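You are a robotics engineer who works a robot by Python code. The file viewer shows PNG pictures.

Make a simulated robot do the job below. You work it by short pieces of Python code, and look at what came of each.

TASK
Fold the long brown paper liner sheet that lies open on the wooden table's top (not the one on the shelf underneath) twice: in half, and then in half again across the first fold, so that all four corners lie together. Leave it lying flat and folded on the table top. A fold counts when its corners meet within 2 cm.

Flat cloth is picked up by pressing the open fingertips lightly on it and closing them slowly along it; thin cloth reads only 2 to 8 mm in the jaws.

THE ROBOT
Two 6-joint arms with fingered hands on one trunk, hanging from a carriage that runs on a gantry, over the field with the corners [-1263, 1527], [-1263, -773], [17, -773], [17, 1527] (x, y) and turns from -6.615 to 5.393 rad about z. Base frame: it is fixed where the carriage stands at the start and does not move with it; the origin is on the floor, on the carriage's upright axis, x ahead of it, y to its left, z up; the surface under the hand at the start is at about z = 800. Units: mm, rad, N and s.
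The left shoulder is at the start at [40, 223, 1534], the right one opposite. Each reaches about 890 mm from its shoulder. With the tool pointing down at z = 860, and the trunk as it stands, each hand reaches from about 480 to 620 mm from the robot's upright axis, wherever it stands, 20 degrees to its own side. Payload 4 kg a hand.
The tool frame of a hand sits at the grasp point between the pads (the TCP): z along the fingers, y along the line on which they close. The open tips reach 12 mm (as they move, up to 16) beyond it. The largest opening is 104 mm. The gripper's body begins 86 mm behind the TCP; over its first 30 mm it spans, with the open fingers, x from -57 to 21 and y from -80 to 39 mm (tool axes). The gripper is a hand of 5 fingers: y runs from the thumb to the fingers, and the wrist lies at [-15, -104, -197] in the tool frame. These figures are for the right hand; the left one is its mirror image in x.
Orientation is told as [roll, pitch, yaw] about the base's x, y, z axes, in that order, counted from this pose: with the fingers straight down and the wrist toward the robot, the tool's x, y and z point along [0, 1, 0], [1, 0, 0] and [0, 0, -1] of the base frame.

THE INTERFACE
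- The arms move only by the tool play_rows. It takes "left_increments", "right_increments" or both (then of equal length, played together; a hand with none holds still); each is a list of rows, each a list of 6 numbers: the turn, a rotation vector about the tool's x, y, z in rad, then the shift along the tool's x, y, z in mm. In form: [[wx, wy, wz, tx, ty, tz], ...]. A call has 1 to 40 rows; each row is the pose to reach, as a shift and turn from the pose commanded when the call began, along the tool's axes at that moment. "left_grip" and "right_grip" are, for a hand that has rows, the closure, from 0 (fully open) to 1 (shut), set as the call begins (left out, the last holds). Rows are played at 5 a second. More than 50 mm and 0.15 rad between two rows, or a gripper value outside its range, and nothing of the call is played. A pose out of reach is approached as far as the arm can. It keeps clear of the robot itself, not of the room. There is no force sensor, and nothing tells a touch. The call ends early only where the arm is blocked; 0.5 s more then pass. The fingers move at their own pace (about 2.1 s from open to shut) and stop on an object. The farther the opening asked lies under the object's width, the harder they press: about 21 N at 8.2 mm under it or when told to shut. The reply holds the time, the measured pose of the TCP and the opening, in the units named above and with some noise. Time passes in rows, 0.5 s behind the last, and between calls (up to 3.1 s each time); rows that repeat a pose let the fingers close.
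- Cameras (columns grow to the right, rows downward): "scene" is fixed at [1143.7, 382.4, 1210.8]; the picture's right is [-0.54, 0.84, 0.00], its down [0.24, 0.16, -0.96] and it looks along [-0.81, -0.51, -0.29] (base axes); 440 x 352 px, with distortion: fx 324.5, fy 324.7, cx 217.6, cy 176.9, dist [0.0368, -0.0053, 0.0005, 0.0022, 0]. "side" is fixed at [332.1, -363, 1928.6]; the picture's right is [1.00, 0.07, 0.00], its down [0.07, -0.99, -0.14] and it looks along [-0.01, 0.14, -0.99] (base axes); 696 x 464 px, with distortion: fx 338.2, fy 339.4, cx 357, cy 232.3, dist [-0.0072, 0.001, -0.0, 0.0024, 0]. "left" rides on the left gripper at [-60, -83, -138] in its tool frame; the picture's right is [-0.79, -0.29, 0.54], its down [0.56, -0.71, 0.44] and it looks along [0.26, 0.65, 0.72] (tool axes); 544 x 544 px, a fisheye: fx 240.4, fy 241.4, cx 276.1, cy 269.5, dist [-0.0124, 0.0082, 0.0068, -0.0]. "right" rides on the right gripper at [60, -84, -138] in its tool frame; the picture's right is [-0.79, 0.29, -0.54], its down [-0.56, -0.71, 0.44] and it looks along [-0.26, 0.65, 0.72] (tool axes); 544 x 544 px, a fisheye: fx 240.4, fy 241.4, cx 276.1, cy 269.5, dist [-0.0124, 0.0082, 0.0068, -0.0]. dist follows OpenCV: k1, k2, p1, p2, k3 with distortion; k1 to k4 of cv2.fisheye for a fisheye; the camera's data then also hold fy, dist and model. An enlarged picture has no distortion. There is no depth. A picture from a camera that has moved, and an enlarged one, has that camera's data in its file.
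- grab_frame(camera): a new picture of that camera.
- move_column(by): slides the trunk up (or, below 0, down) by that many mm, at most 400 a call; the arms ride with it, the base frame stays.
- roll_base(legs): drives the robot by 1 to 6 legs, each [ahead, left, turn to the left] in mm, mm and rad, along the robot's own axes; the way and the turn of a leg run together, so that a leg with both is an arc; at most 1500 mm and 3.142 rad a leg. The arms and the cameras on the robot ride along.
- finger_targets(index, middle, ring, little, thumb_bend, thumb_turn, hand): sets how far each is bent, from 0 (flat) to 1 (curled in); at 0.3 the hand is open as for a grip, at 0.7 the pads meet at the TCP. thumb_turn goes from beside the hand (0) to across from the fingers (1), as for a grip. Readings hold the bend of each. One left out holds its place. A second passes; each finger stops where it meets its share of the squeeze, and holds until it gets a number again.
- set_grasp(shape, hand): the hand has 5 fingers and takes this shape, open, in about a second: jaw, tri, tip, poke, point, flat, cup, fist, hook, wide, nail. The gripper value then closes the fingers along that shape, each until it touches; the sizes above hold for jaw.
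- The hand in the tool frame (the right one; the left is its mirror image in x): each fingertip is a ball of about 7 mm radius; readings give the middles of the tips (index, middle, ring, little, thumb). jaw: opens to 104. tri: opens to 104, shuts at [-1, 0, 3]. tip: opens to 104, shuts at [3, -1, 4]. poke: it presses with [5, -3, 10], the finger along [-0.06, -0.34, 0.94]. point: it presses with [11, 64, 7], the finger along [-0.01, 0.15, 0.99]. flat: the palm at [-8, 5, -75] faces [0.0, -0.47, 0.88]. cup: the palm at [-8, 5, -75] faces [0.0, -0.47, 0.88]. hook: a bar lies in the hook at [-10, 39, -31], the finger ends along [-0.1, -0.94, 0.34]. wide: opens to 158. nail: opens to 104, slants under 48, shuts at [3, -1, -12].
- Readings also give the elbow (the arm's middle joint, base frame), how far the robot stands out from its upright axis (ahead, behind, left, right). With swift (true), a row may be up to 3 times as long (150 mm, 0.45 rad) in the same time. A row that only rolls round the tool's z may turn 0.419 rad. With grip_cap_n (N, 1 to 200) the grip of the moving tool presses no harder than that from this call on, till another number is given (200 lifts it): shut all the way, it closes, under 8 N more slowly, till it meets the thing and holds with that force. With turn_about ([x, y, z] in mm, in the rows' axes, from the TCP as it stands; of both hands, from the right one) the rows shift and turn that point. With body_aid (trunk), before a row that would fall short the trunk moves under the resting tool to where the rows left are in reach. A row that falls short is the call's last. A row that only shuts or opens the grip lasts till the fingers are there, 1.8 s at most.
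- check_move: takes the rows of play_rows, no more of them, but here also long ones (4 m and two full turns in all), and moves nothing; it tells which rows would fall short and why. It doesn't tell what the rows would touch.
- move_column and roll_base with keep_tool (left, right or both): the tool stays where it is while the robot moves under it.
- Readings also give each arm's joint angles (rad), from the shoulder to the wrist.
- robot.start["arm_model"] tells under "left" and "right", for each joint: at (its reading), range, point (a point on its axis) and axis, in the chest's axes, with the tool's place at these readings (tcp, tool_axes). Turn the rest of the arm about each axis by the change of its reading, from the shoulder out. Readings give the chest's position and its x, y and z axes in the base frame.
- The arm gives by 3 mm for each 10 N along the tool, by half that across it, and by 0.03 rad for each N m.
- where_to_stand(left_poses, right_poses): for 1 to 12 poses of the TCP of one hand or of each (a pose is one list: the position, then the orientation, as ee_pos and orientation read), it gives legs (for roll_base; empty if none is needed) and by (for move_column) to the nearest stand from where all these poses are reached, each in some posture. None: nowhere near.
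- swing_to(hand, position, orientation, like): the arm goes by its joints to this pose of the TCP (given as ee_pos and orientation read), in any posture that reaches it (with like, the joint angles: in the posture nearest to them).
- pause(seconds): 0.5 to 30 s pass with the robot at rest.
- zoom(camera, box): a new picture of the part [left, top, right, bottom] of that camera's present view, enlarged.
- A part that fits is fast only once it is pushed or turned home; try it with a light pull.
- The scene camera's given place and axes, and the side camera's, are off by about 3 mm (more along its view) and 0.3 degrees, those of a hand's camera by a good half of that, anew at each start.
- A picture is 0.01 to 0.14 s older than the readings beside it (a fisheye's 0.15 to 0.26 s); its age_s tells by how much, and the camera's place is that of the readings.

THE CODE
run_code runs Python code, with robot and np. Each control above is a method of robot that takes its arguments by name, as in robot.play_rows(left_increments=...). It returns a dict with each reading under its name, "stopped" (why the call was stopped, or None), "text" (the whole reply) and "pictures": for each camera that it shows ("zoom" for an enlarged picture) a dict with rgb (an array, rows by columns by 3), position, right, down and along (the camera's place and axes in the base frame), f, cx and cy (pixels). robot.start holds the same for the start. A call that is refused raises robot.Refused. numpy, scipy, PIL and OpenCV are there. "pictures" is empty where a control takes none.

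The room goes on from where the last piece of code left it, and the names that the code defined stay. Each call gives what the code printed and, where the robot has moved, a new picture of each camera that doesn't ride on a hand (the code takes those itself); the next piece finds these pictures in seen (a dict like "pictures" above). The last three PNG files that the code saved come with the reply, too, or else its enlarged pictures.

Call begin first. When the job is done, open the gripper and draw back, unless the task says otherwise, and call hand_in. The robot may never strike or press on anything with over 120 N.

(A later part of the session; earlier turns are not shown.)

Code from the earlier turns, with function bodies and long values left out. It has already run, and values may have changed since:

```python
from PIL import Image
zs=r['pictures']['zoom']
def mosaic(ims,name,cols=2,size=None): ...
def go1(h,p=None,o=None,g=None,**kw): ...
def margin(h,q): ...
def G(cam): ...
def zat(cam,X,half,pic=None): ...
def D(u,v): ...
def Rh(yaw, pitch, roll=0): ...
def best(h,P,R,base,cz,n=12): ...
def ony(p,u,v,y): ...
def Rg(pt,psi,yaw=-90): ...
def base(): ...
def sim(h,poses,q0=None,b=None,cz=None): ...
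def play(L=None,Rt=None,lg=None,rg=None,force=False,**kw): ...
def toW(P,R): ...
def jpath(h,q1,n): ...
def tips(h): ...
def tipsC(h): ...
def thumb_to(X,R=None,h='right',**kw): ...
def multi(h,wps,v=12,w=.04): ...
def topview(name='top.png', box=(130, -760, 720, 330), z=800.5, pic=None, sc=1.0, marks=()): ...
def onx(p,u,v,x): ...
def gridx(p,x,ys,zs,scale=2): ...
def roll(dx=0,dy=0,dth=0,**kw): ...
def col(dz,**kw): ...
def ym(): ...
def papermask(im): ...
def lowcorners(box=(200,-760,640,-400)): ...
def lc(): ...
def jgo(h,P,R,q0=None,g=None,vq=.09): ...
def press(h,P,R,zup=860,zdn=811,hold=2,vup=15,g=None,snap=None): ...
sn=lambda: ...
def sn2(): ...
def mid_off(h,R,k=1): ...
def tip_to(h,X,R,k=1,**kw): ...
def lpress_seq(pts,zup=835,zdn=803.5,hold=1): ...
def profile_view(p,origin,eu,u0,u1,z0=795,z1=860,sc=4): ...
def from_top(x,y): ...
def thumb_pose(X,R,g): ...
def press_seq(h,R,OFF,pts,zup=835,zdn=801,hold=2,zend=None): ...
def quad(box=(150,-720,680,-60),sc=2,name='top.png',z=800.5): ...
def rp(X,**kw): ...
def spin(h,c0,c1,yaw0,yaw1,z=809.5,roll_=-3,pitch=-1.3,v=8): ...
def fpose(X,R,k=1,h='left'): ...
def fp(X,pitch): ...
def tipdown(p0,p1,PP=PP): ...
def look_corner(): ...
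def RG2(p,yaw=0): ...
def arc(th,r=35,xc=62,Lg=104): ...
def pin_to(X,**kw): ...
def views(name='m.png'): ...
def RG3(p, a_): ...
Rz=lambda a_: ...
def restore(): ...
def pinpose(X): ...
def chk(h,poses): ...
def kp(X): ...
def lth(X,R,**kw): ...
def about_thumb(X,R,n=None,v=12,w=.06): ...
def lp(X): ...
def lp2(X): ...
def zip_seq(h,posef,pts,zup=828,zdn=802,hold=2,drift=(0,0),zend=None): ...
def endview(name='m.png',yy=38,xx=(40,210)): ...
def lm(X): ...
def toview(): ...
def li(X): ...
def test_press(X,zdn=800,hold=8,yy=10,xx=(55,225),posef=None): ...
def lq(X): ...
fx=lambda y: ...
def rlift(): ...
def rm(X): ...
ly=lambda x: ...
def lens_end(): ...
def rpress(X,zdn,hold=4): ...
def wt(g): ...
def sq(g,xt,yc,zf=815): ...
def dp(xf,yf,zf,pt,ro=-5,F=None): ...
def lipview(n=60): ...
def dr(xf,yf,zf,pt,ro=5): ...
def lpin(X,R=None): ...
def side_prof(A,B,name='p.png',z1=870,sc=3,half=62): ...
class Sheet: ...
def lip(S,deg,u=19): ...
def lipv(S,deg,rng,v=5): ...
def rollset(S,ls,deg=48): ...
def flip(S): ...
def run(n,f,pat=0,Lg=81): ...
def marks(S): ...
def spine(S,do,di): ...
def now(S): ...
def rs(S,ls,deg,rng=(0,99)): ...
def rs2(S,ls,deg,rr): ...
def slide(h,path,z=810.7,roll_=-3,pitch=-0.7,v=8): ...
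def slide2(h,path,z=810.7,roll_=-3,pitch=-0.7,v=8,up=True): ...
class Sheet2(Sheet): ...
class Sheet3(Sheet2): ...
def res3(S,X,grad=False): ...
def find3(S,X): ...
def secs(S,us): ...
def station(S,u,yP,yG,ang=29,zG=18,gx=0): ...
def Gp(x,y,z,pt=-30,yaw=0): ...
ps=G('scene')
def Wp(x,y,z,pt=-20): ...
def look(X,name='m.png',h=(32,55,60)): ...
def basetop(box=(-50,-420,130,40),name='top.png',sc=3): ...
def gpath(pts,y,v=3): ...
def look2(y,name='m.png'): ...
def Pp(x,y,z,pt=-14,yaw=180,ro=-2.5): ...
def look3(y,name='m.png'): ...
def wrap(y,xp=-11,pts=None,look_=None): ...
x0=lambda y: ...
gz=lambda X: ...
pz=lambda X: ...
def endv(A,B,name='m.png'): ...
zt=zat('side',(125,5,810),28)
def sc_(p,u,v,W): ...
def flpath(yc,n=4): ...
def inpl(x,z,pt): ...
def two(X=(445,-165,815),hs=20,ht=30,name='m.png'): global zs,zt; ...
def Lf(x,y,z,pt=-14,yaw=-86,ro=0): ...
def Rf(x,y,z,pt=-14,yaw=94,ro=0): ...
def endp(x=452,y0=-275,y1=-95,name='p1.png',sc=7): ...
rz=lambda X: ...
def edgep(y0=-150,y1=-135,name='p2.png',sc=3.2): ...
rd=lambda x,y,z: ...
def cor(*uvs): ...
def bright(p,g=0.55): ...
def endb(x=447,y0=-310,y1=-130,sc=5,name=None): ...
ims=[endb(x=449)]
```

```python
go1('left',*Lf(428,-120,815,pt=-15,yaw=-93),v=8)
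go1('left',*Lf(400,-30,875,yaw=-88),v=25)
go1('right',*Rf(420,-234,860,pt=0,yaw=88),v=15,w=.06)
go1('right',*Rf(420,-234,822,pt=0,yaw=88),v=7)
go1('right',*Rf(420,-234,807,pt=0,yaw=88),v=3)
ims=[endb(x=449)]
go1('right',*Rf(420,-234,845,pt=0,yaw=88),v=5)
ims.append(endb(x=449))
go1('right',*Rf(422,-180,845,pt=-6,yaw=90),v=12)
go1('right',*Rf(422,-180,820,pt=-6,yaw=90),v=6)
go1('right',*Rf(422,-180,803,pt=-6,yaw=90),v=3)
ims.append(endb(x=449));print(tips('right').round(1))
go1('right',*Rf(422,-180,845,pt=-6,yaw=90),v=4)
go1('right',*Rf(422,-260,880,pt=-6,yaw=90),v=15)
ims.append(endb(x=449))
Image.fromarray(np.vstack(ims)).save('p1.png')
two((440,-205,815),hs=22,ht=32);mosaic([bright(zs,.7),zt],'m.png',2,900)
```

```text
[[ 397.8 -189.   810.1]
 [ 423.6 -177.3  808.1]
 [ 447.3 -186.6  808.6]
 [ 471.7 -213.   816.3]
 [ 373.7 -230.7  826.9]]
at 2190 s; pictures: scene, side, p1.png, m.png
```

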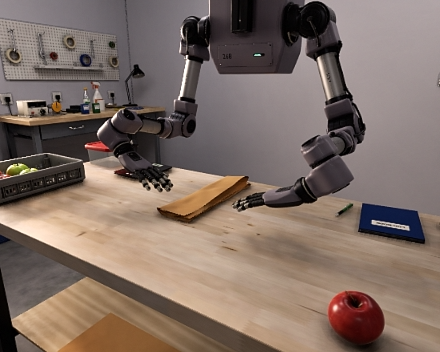

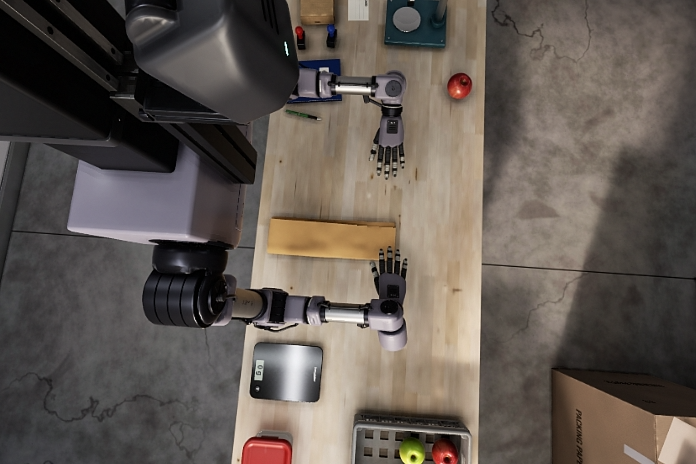

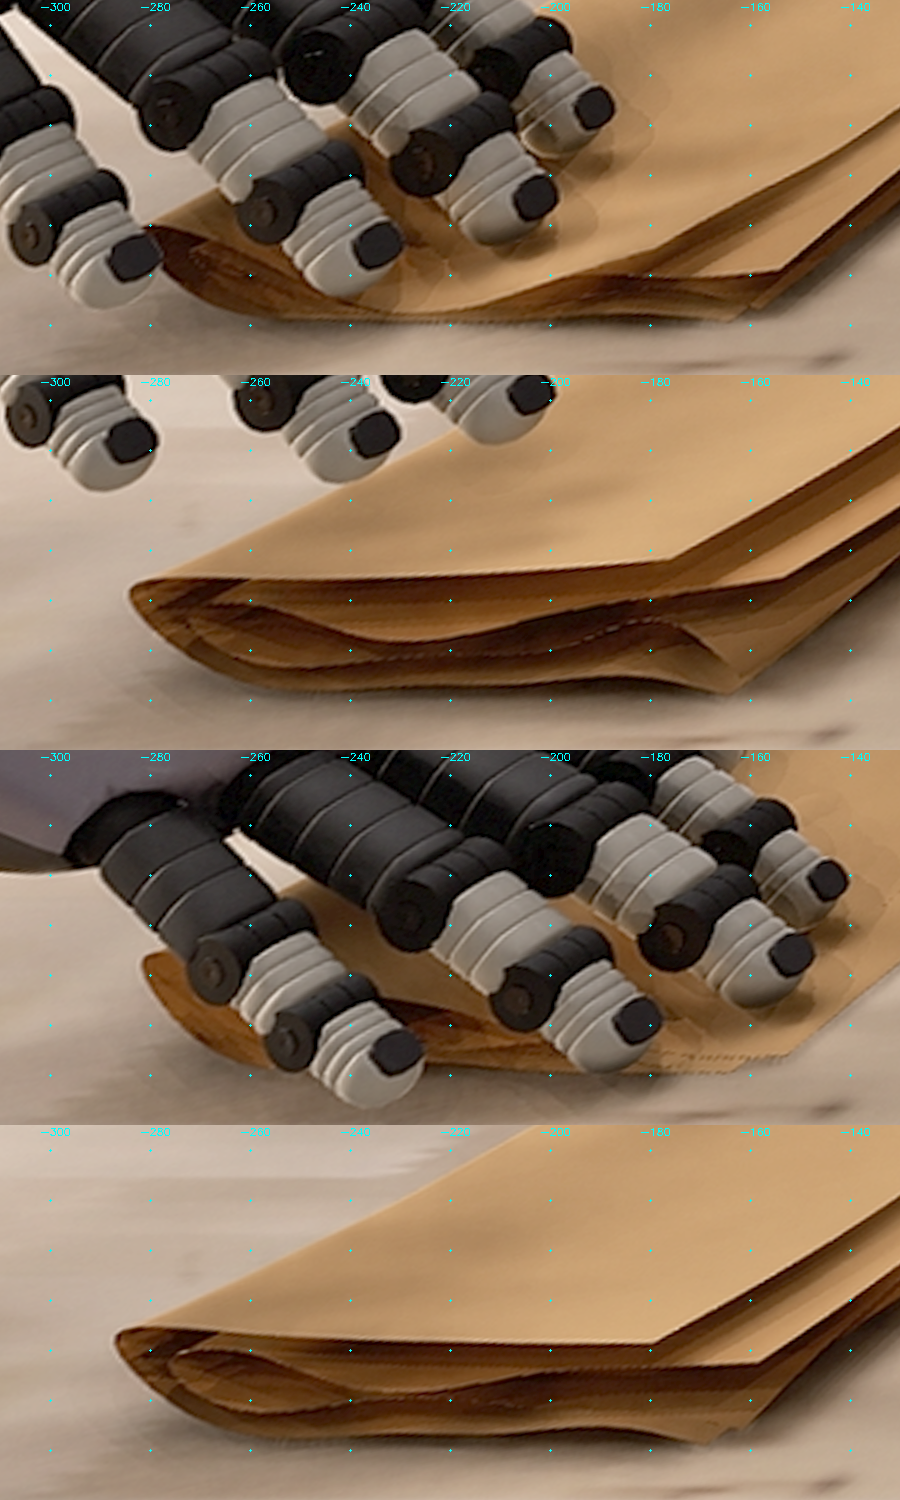

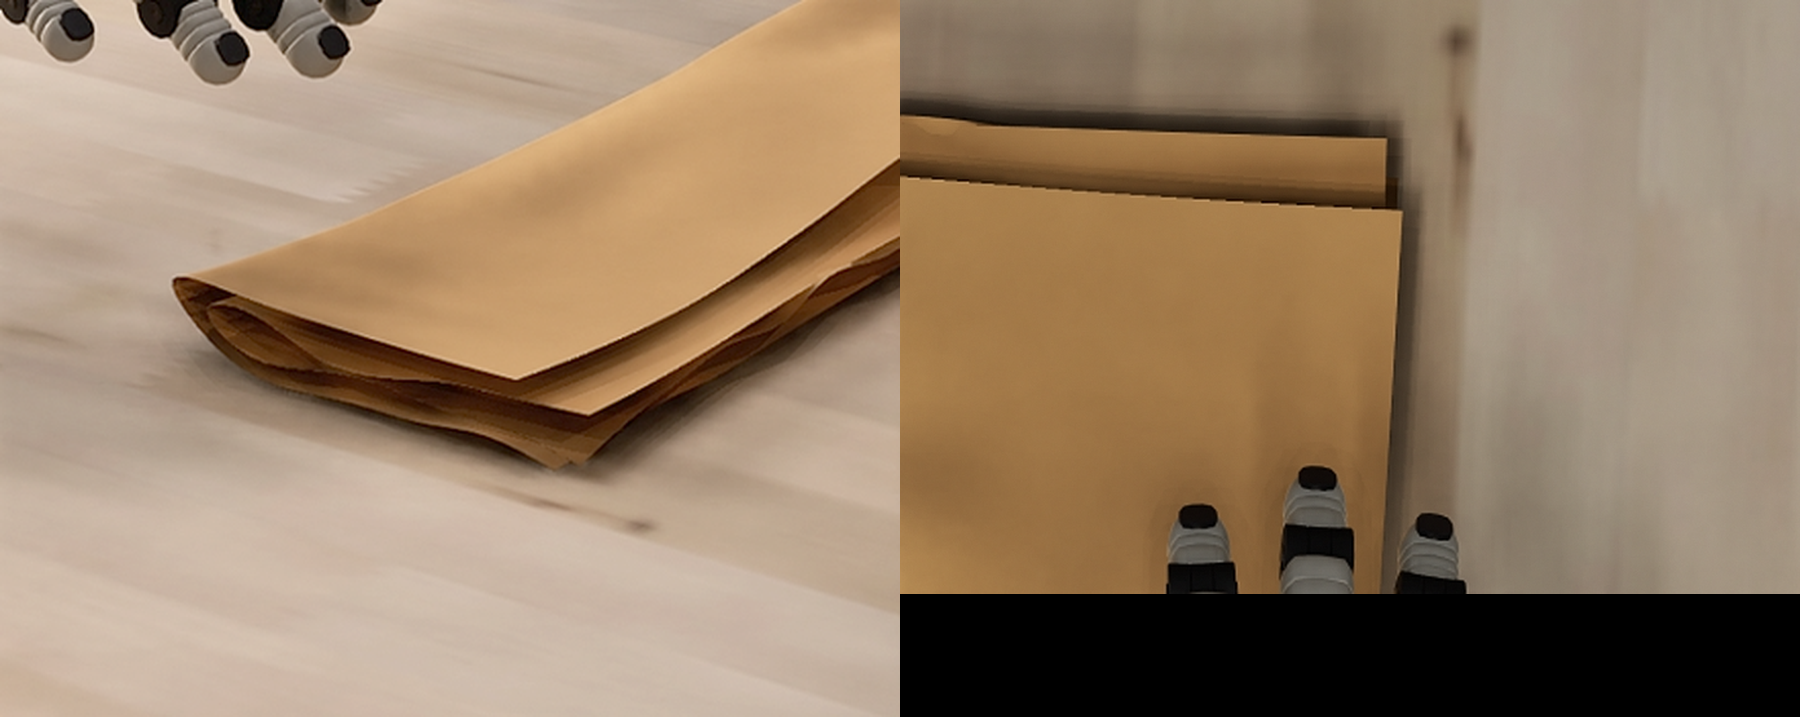

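```python
C=cor(((517,378),(1402,210)),((590,414),(1386,139)),((558,468),(1398,178)))
im,raw=topview('top.png',box=(-40,-360,520,-40),z=801,sc=1.8)
im,pa,pb=edgep(y0=-157,y1=-179,name=None)
Image.fromarray((255*(im/255.)**0.65).astype(np.uint8)).save('p2.png')
```

```text
[ 447.3 -181.5  820.8] [0.9 0.9]
[ 443.2 -163.6  814.4] [1.1 1.1]
[ 447.8 -170.3  800.7] [1.3 1.3]
[[ 0.  19.5 23.1]
 [19.5  0.  15.9]
 [23.1 15.9  0. ]]
at 2190 s; pictures: top.png, p2.png
```

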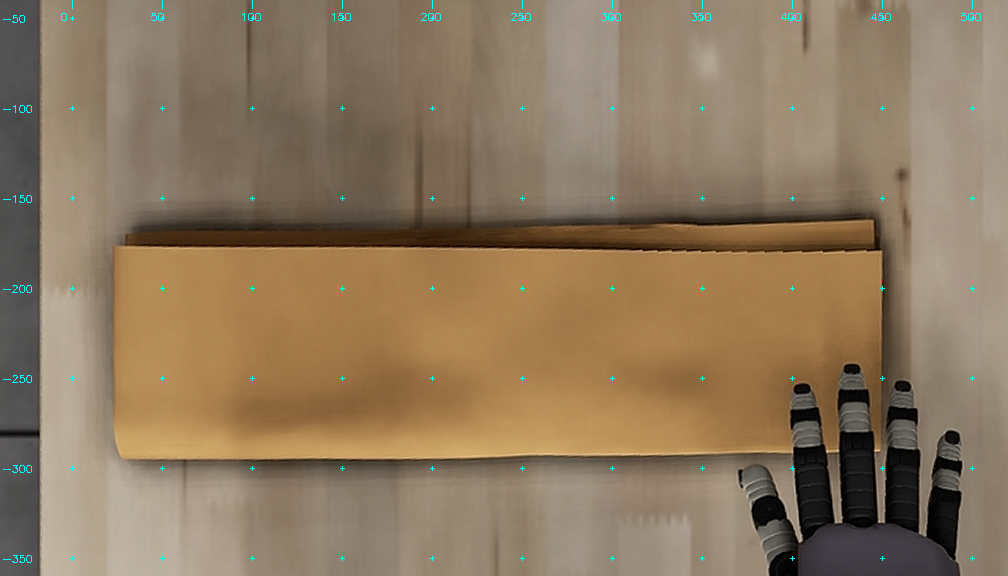

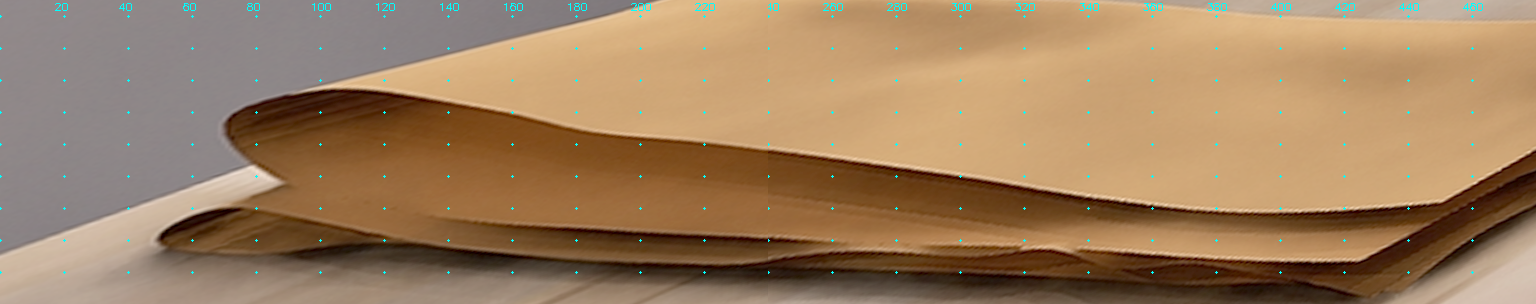

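```python
print(chk('left',[Lf(235,-140,830,yaw=-90),Lf(235,-200,812,yaw=-90),Lf(345,-200,802,yaw=-90)])[:200])
go1('left',*Lf(235,-140,845,yaw=-90),v=25)
go1('left',*Lf(235,-166,828,yaw=-90),v=6)
go1('left',*Lf(235,-168,815,yaw=-90),v=4)
z1=zat('scene',(240,-175,815),14,ps)
go1('left',*Lf(235,-186,815,yaw=-90),v=3)
z2=zat('scene',(240,-175,815),14,ps);z3=zat('side',(240,-180,815),26)
mosaic([bright(z1,.7),bright(z2,.7),z3],'m.png',3,660)
```

```text
every row is in reach
left fingertips at the last pose, as now bent (base frame): [[319.0, -189.0, 804.0], [344.0, -200.0, 802.0], [369.0, -192.0, 806.0], [393.0, -166.0, 810.0], [294.0, -145.0, 816.0
at 2196 s; pictures: scene, side, m.png
```

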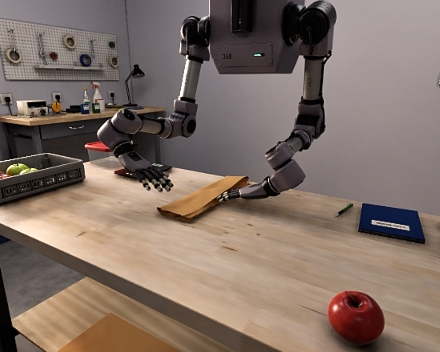

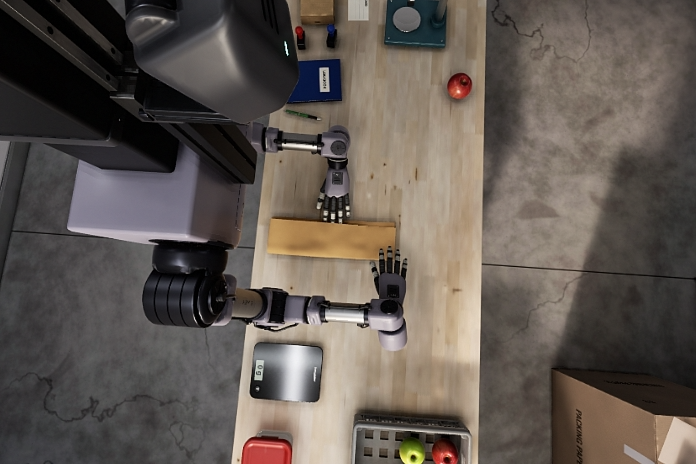

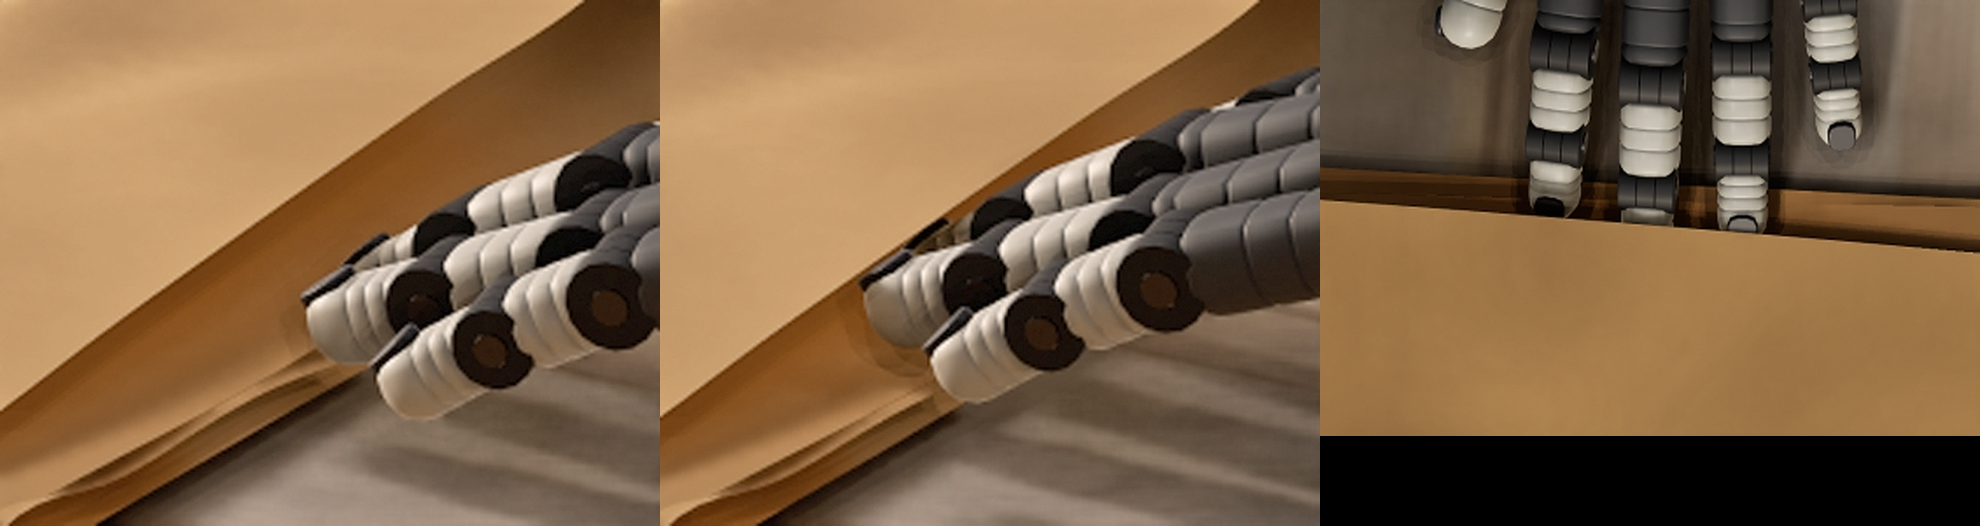

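```python
go1('left',*Lf(235,-204,817,yaw=-90),v=3)
go1('left',*Lf(290,-204,820,yaw=-90),v=6)
go1('left',*Lf(342,-204,821,yaw=-90),v=6)
a=endb(x=447)
go1('left',*Lf(342,-204,801.5,yaw=-90),v=3)
b=endb(x=447)
print(tips('left').round(1))
Image.fromarray(np.vstack([a,b])).save('p1.png')
two((400,-215,815),hs=26,ht=44);mosaic([bright(zs,.7),zt],'m.png',2,900)
```

```text
[[ 316.2 -192.8  806.8]
 [ 340.6 -205.6  806.5]
 [ 366.2 -194.7  806.7]
 [ 390.8 -170.   811.1]
 [ 290.5 -148.   816.6]]
at 2205 s; pictures: scene, side, p1.png, m.png
```

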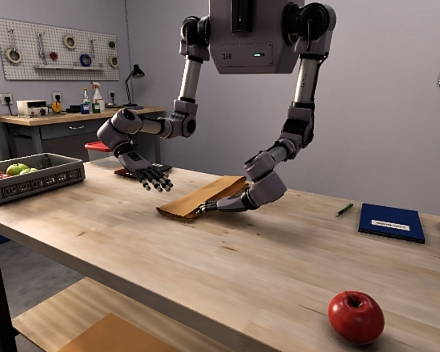

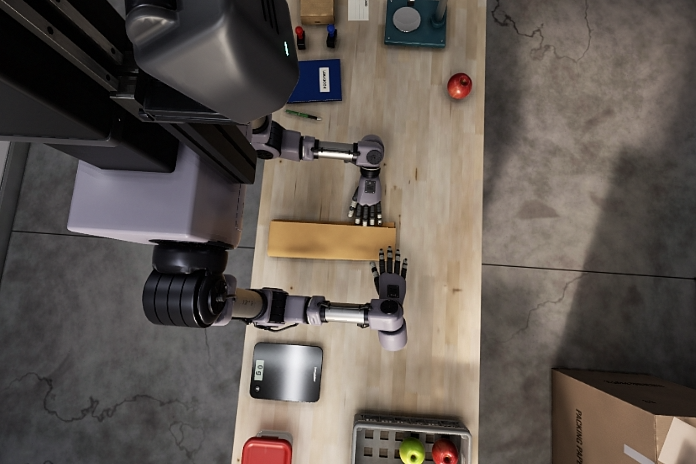

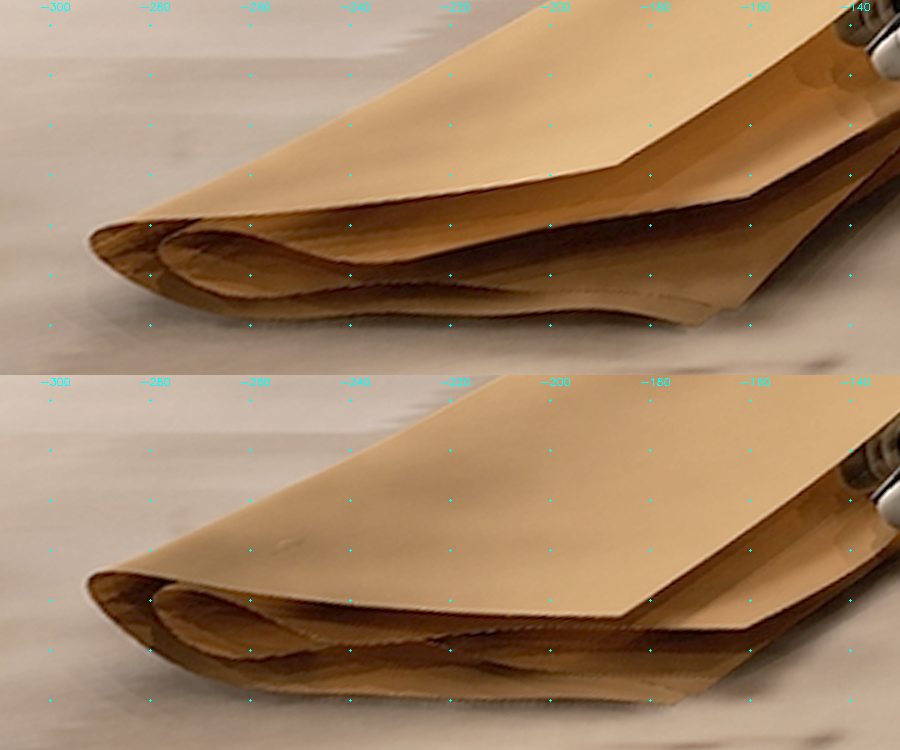

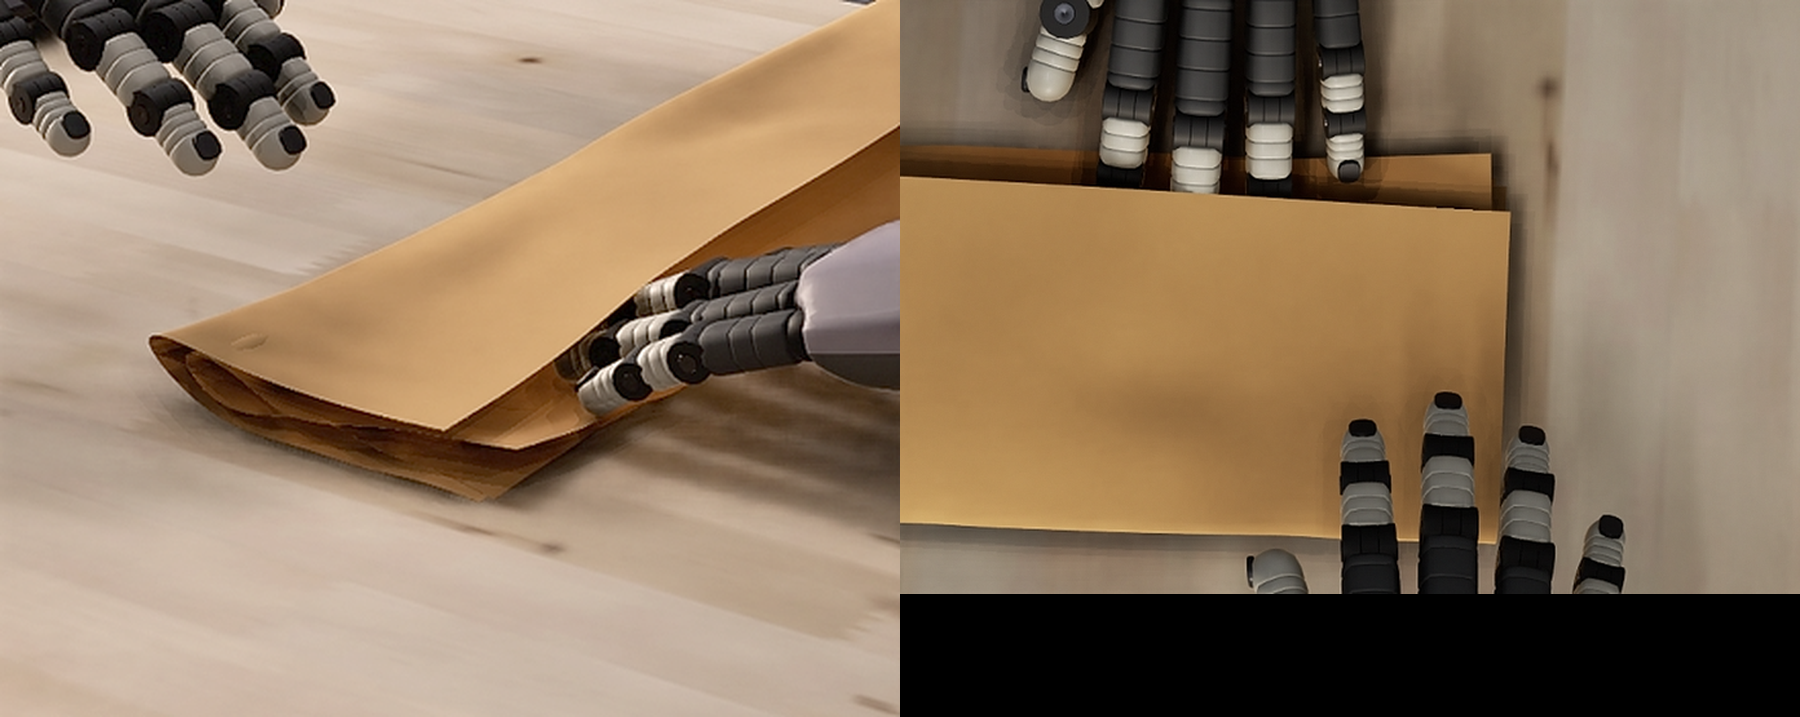

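```python
go1('right',*Rf(418,-247,850,pt=3,yaw=90),v=12,w=.06)
go1('right',*Rf(418,-247,820,pt=3,yaw=90),v=6)
go1('right',*Rf(418,-246,805.5,pt=3,yaw=90),v=3)
ims=[endb(x=447)]
for y in (-238,-230):
    go1('right',*Rf(418,y,805.5,pt=3,yaw=90),v=2.5)
    ims.append(endb(x=447));print(tips('right')[1].round(1),tips('left')[1].round(1))
Image.fromarray(np.vstack(ims)).save('p1.png')
two((400,-215,815),hs=26,ht=44);mosaic([bright(zs,.7),zt],'m.png',2,900)
```

```text
[ 419.5 -239.2  808.3] [ 342.4 -204.7  807.3]
[ 419.  -228.5  808.6] [ 342.6 -204.4  805.2]
at 2213 s; pictures: scene, side, p1.png, m.png
```

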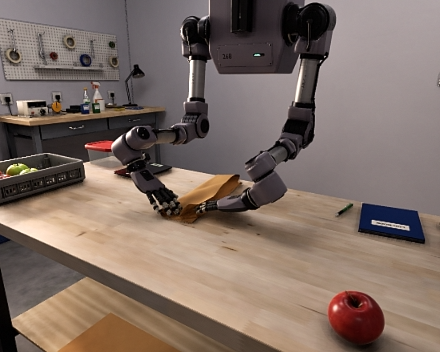

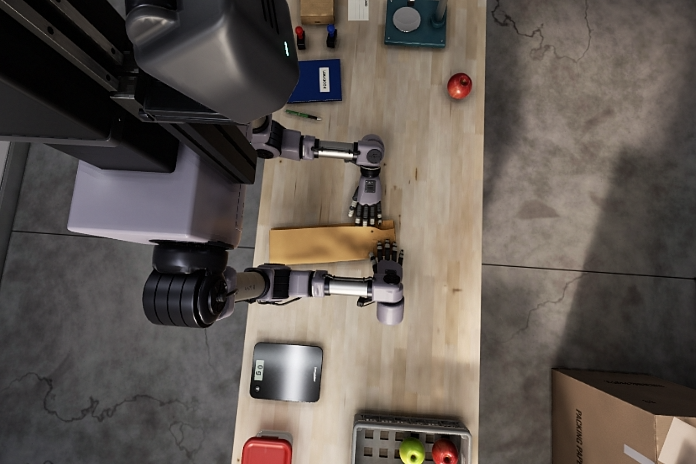

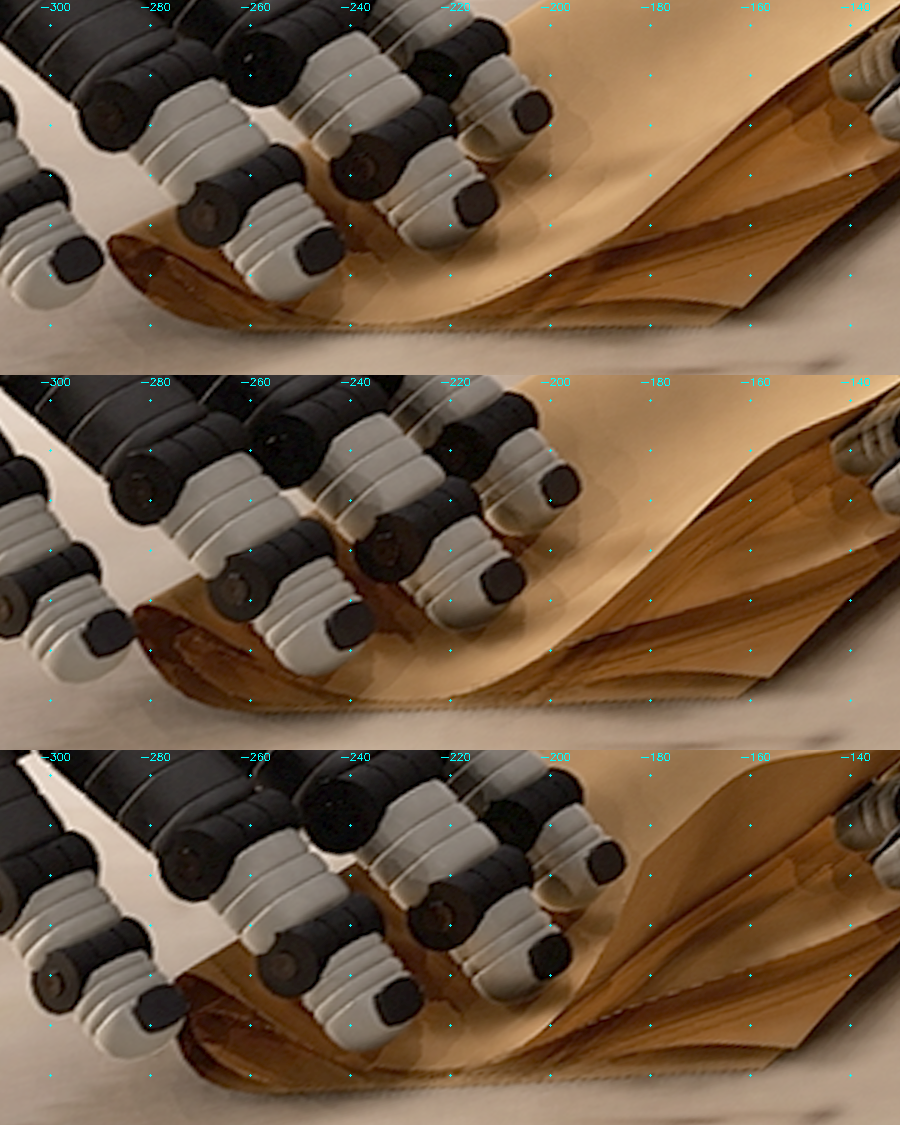

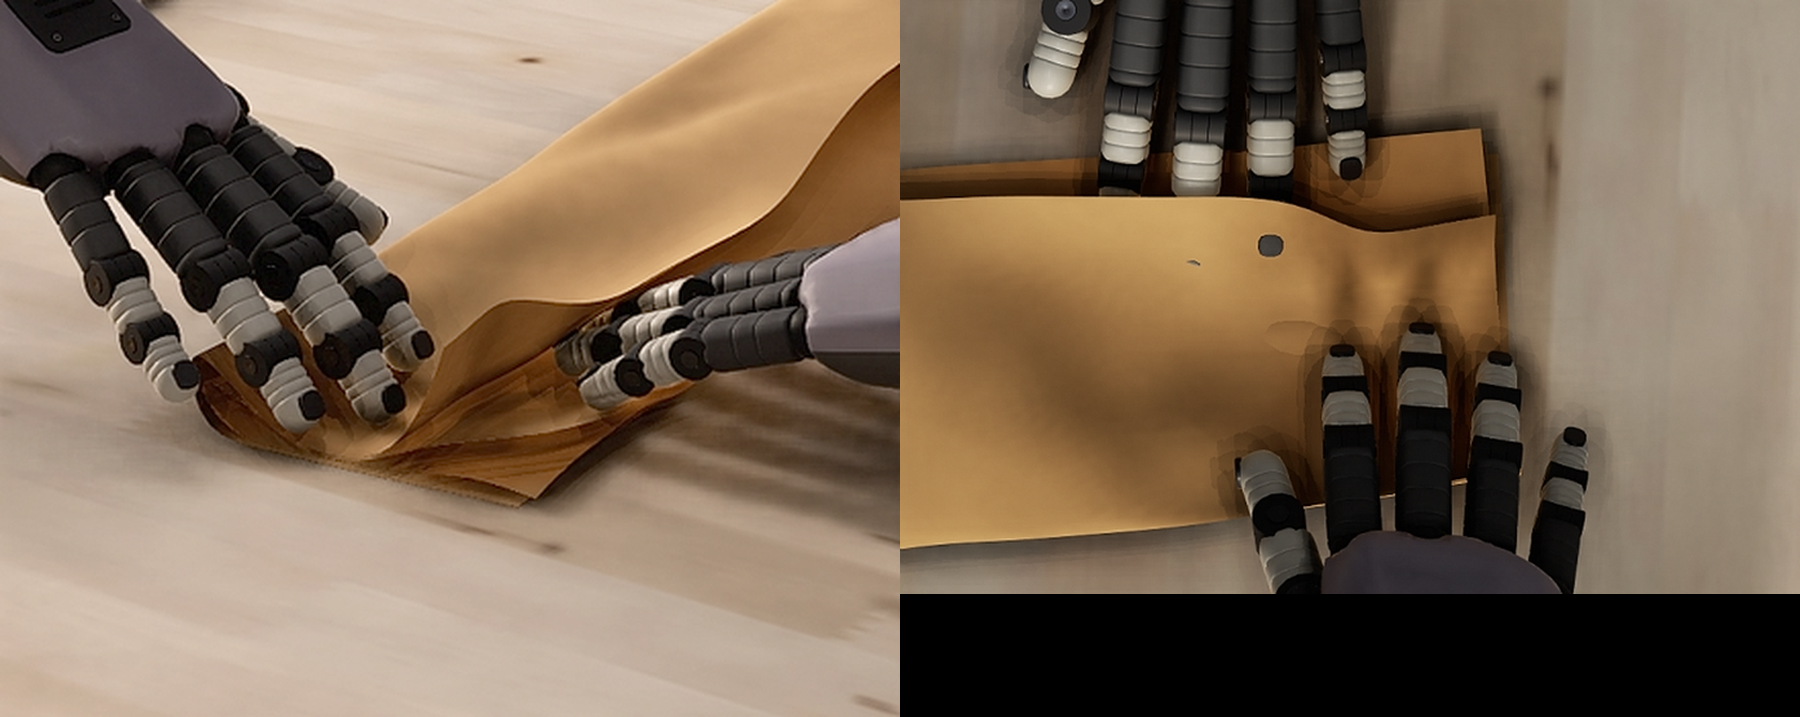

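```python
go1('right',*Rf(418,-234,815,pt=3,yaw=90),v=4)
go1('right',*Rf(418,-240,840,pt=3,yaw=90),v=5)
go1('right',*Rf(418,-300,875,pt=-4,yaw=90),v=15)
ims=[endb(x=445)]
go1('left',*Lf(342,-203,814,yaw=-90),v=3)
ims.append(endb(x=445))
go1('left',*Lf(342,-170,818,yaw=-90),v=4)
go1('left',*Lf(342,-140,824,yaw=-90),v=6)
go1('left',*Lf(390,-30,875,yaw=-88),v=25)
ims.append(endb(x=445))
Image.fromarray(np.vstack(ims)).save('p1.png')
two((440,-205,815),hs=22,ht=32);mosaic([bright(zs,.7),zt],'m.png',2,900)
im,raw=topview('top.png',box=(-40,-380,520,-60),z=801,sc=1.8)
```

```text
at 2225 s; pictures: scene, side, p1.png, m.png, top.png
```

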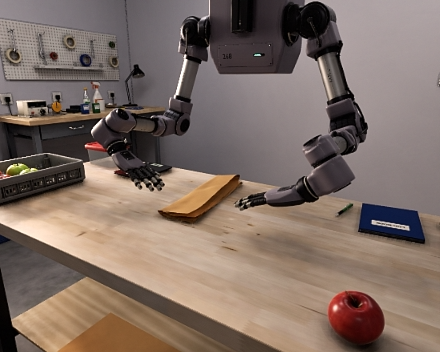

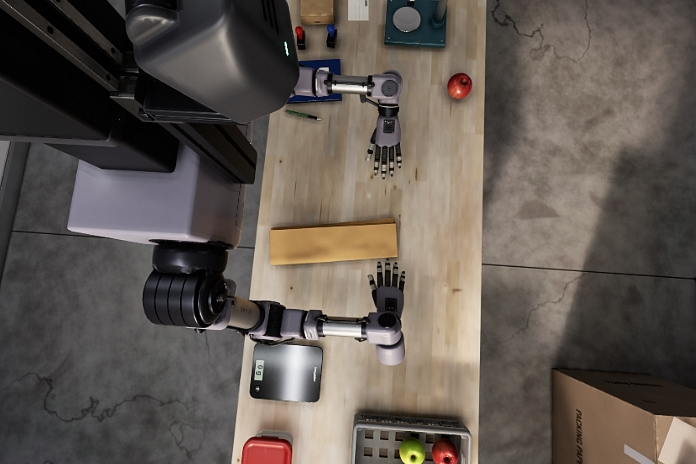

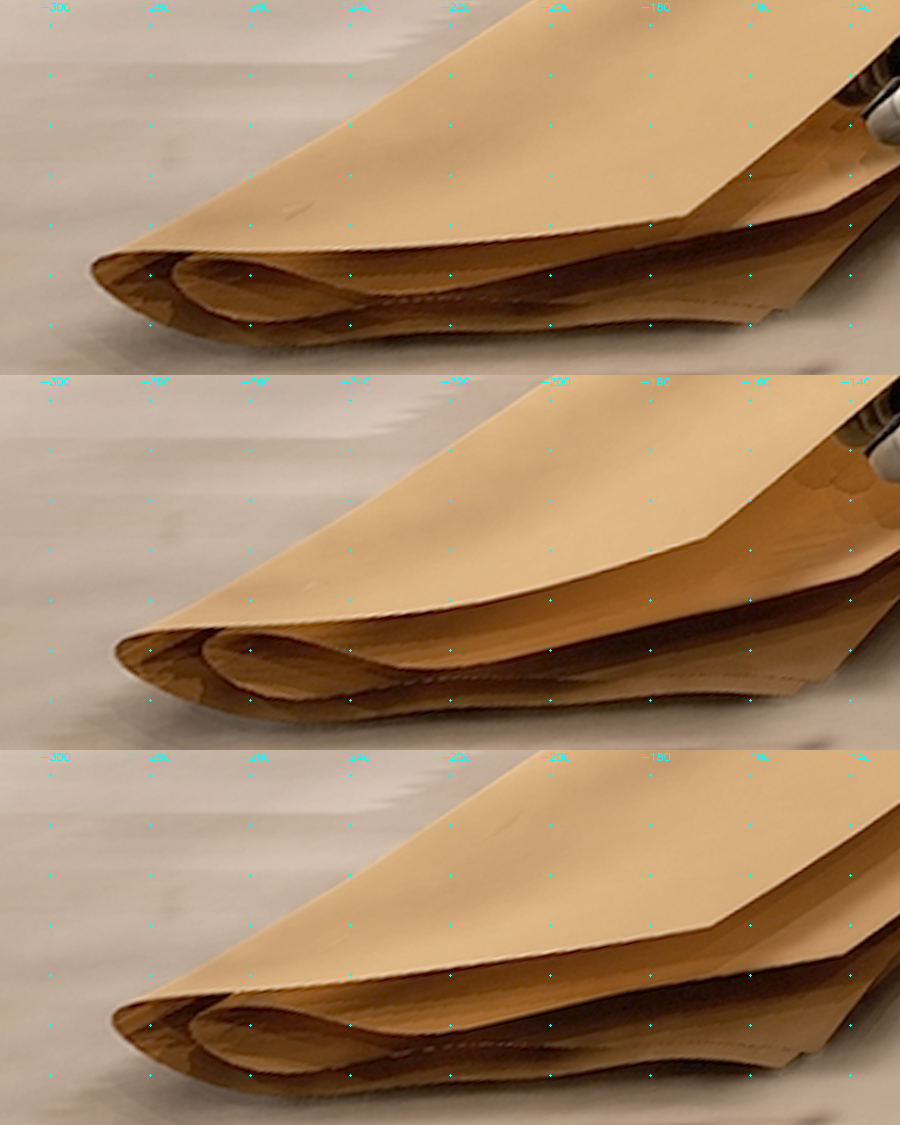

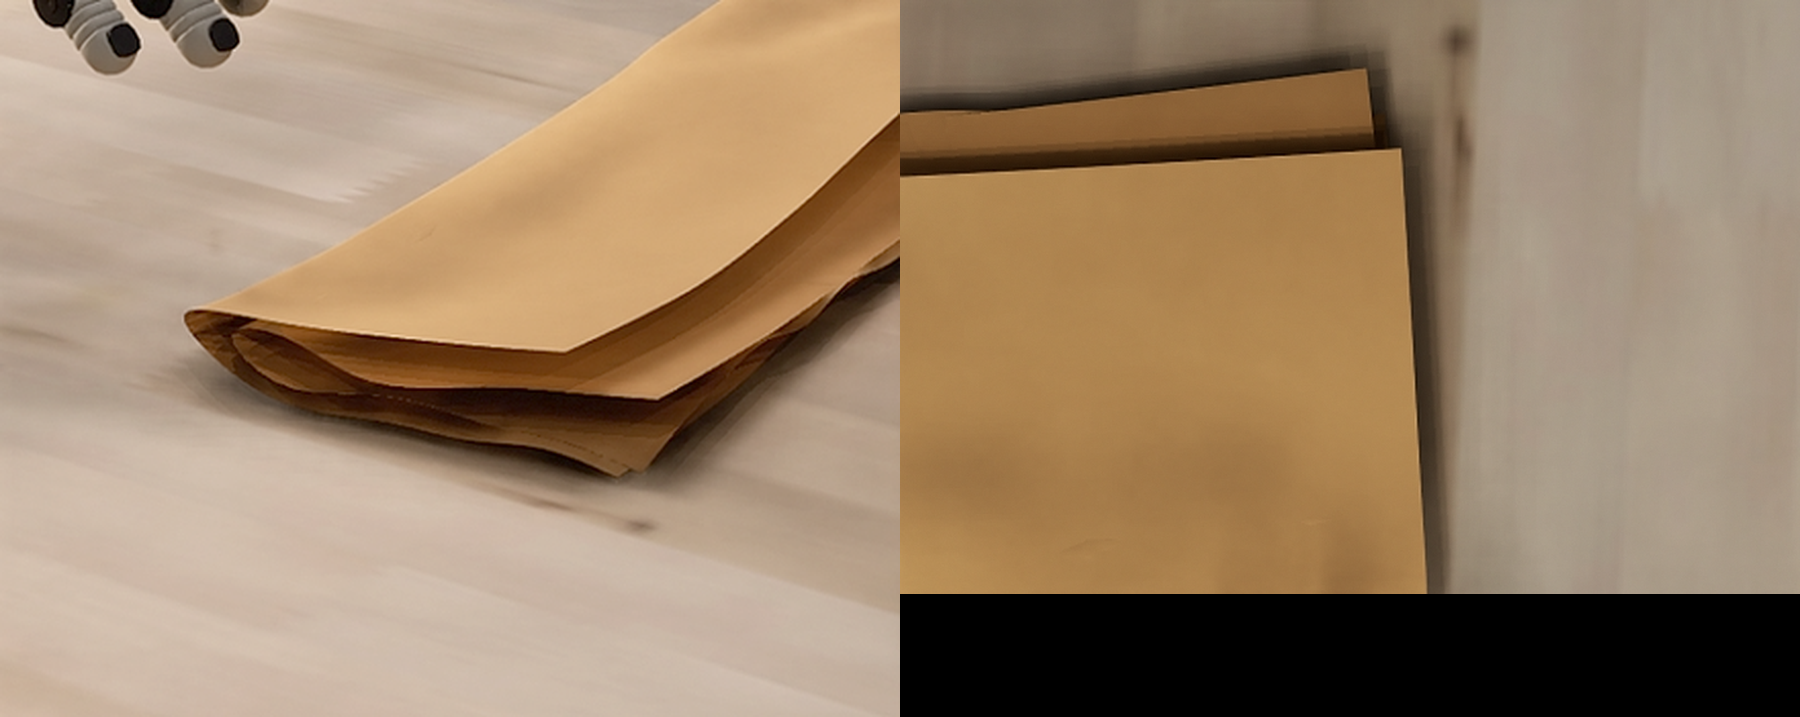

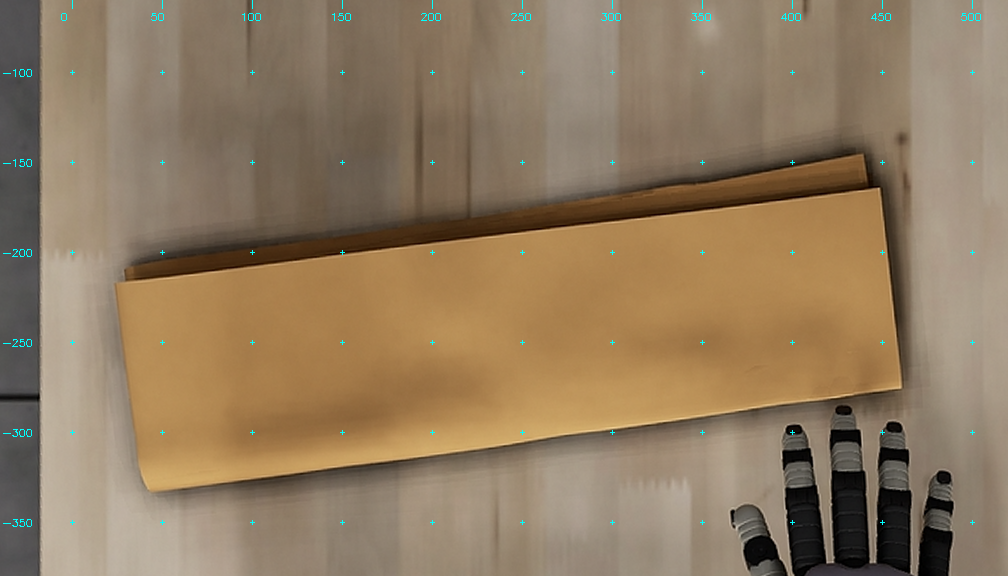

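```python
go1('right',*Rf(315,-300,870,pt=-6,yaw=97),v=20)
go1('right',*Rf(313,-284,845,pt=-6,yaw=97),v=10)
ims=[]
for z in (818,811):
    go1('right',*Rf(313,-284,z,pt=-6,yaw=97),v=3)
    im,pa,pb=edgep(y0=-207,y1=-154,name=None);ims.append((255*(im/255.)**0.65).astype(np.uint8))
Image.fromarray(np.vstack(ims)).save('p2.png')
mosaic([bright(pb,.7),bright(pa,.7)],'m.png',2,900)
im,raw=topview('top.png',box=(-40,-380,520,-60),z=801,sc=1.8)
```

```text
at 2232 s; pictures: scene, side, p2.png, m.png, top.png
```

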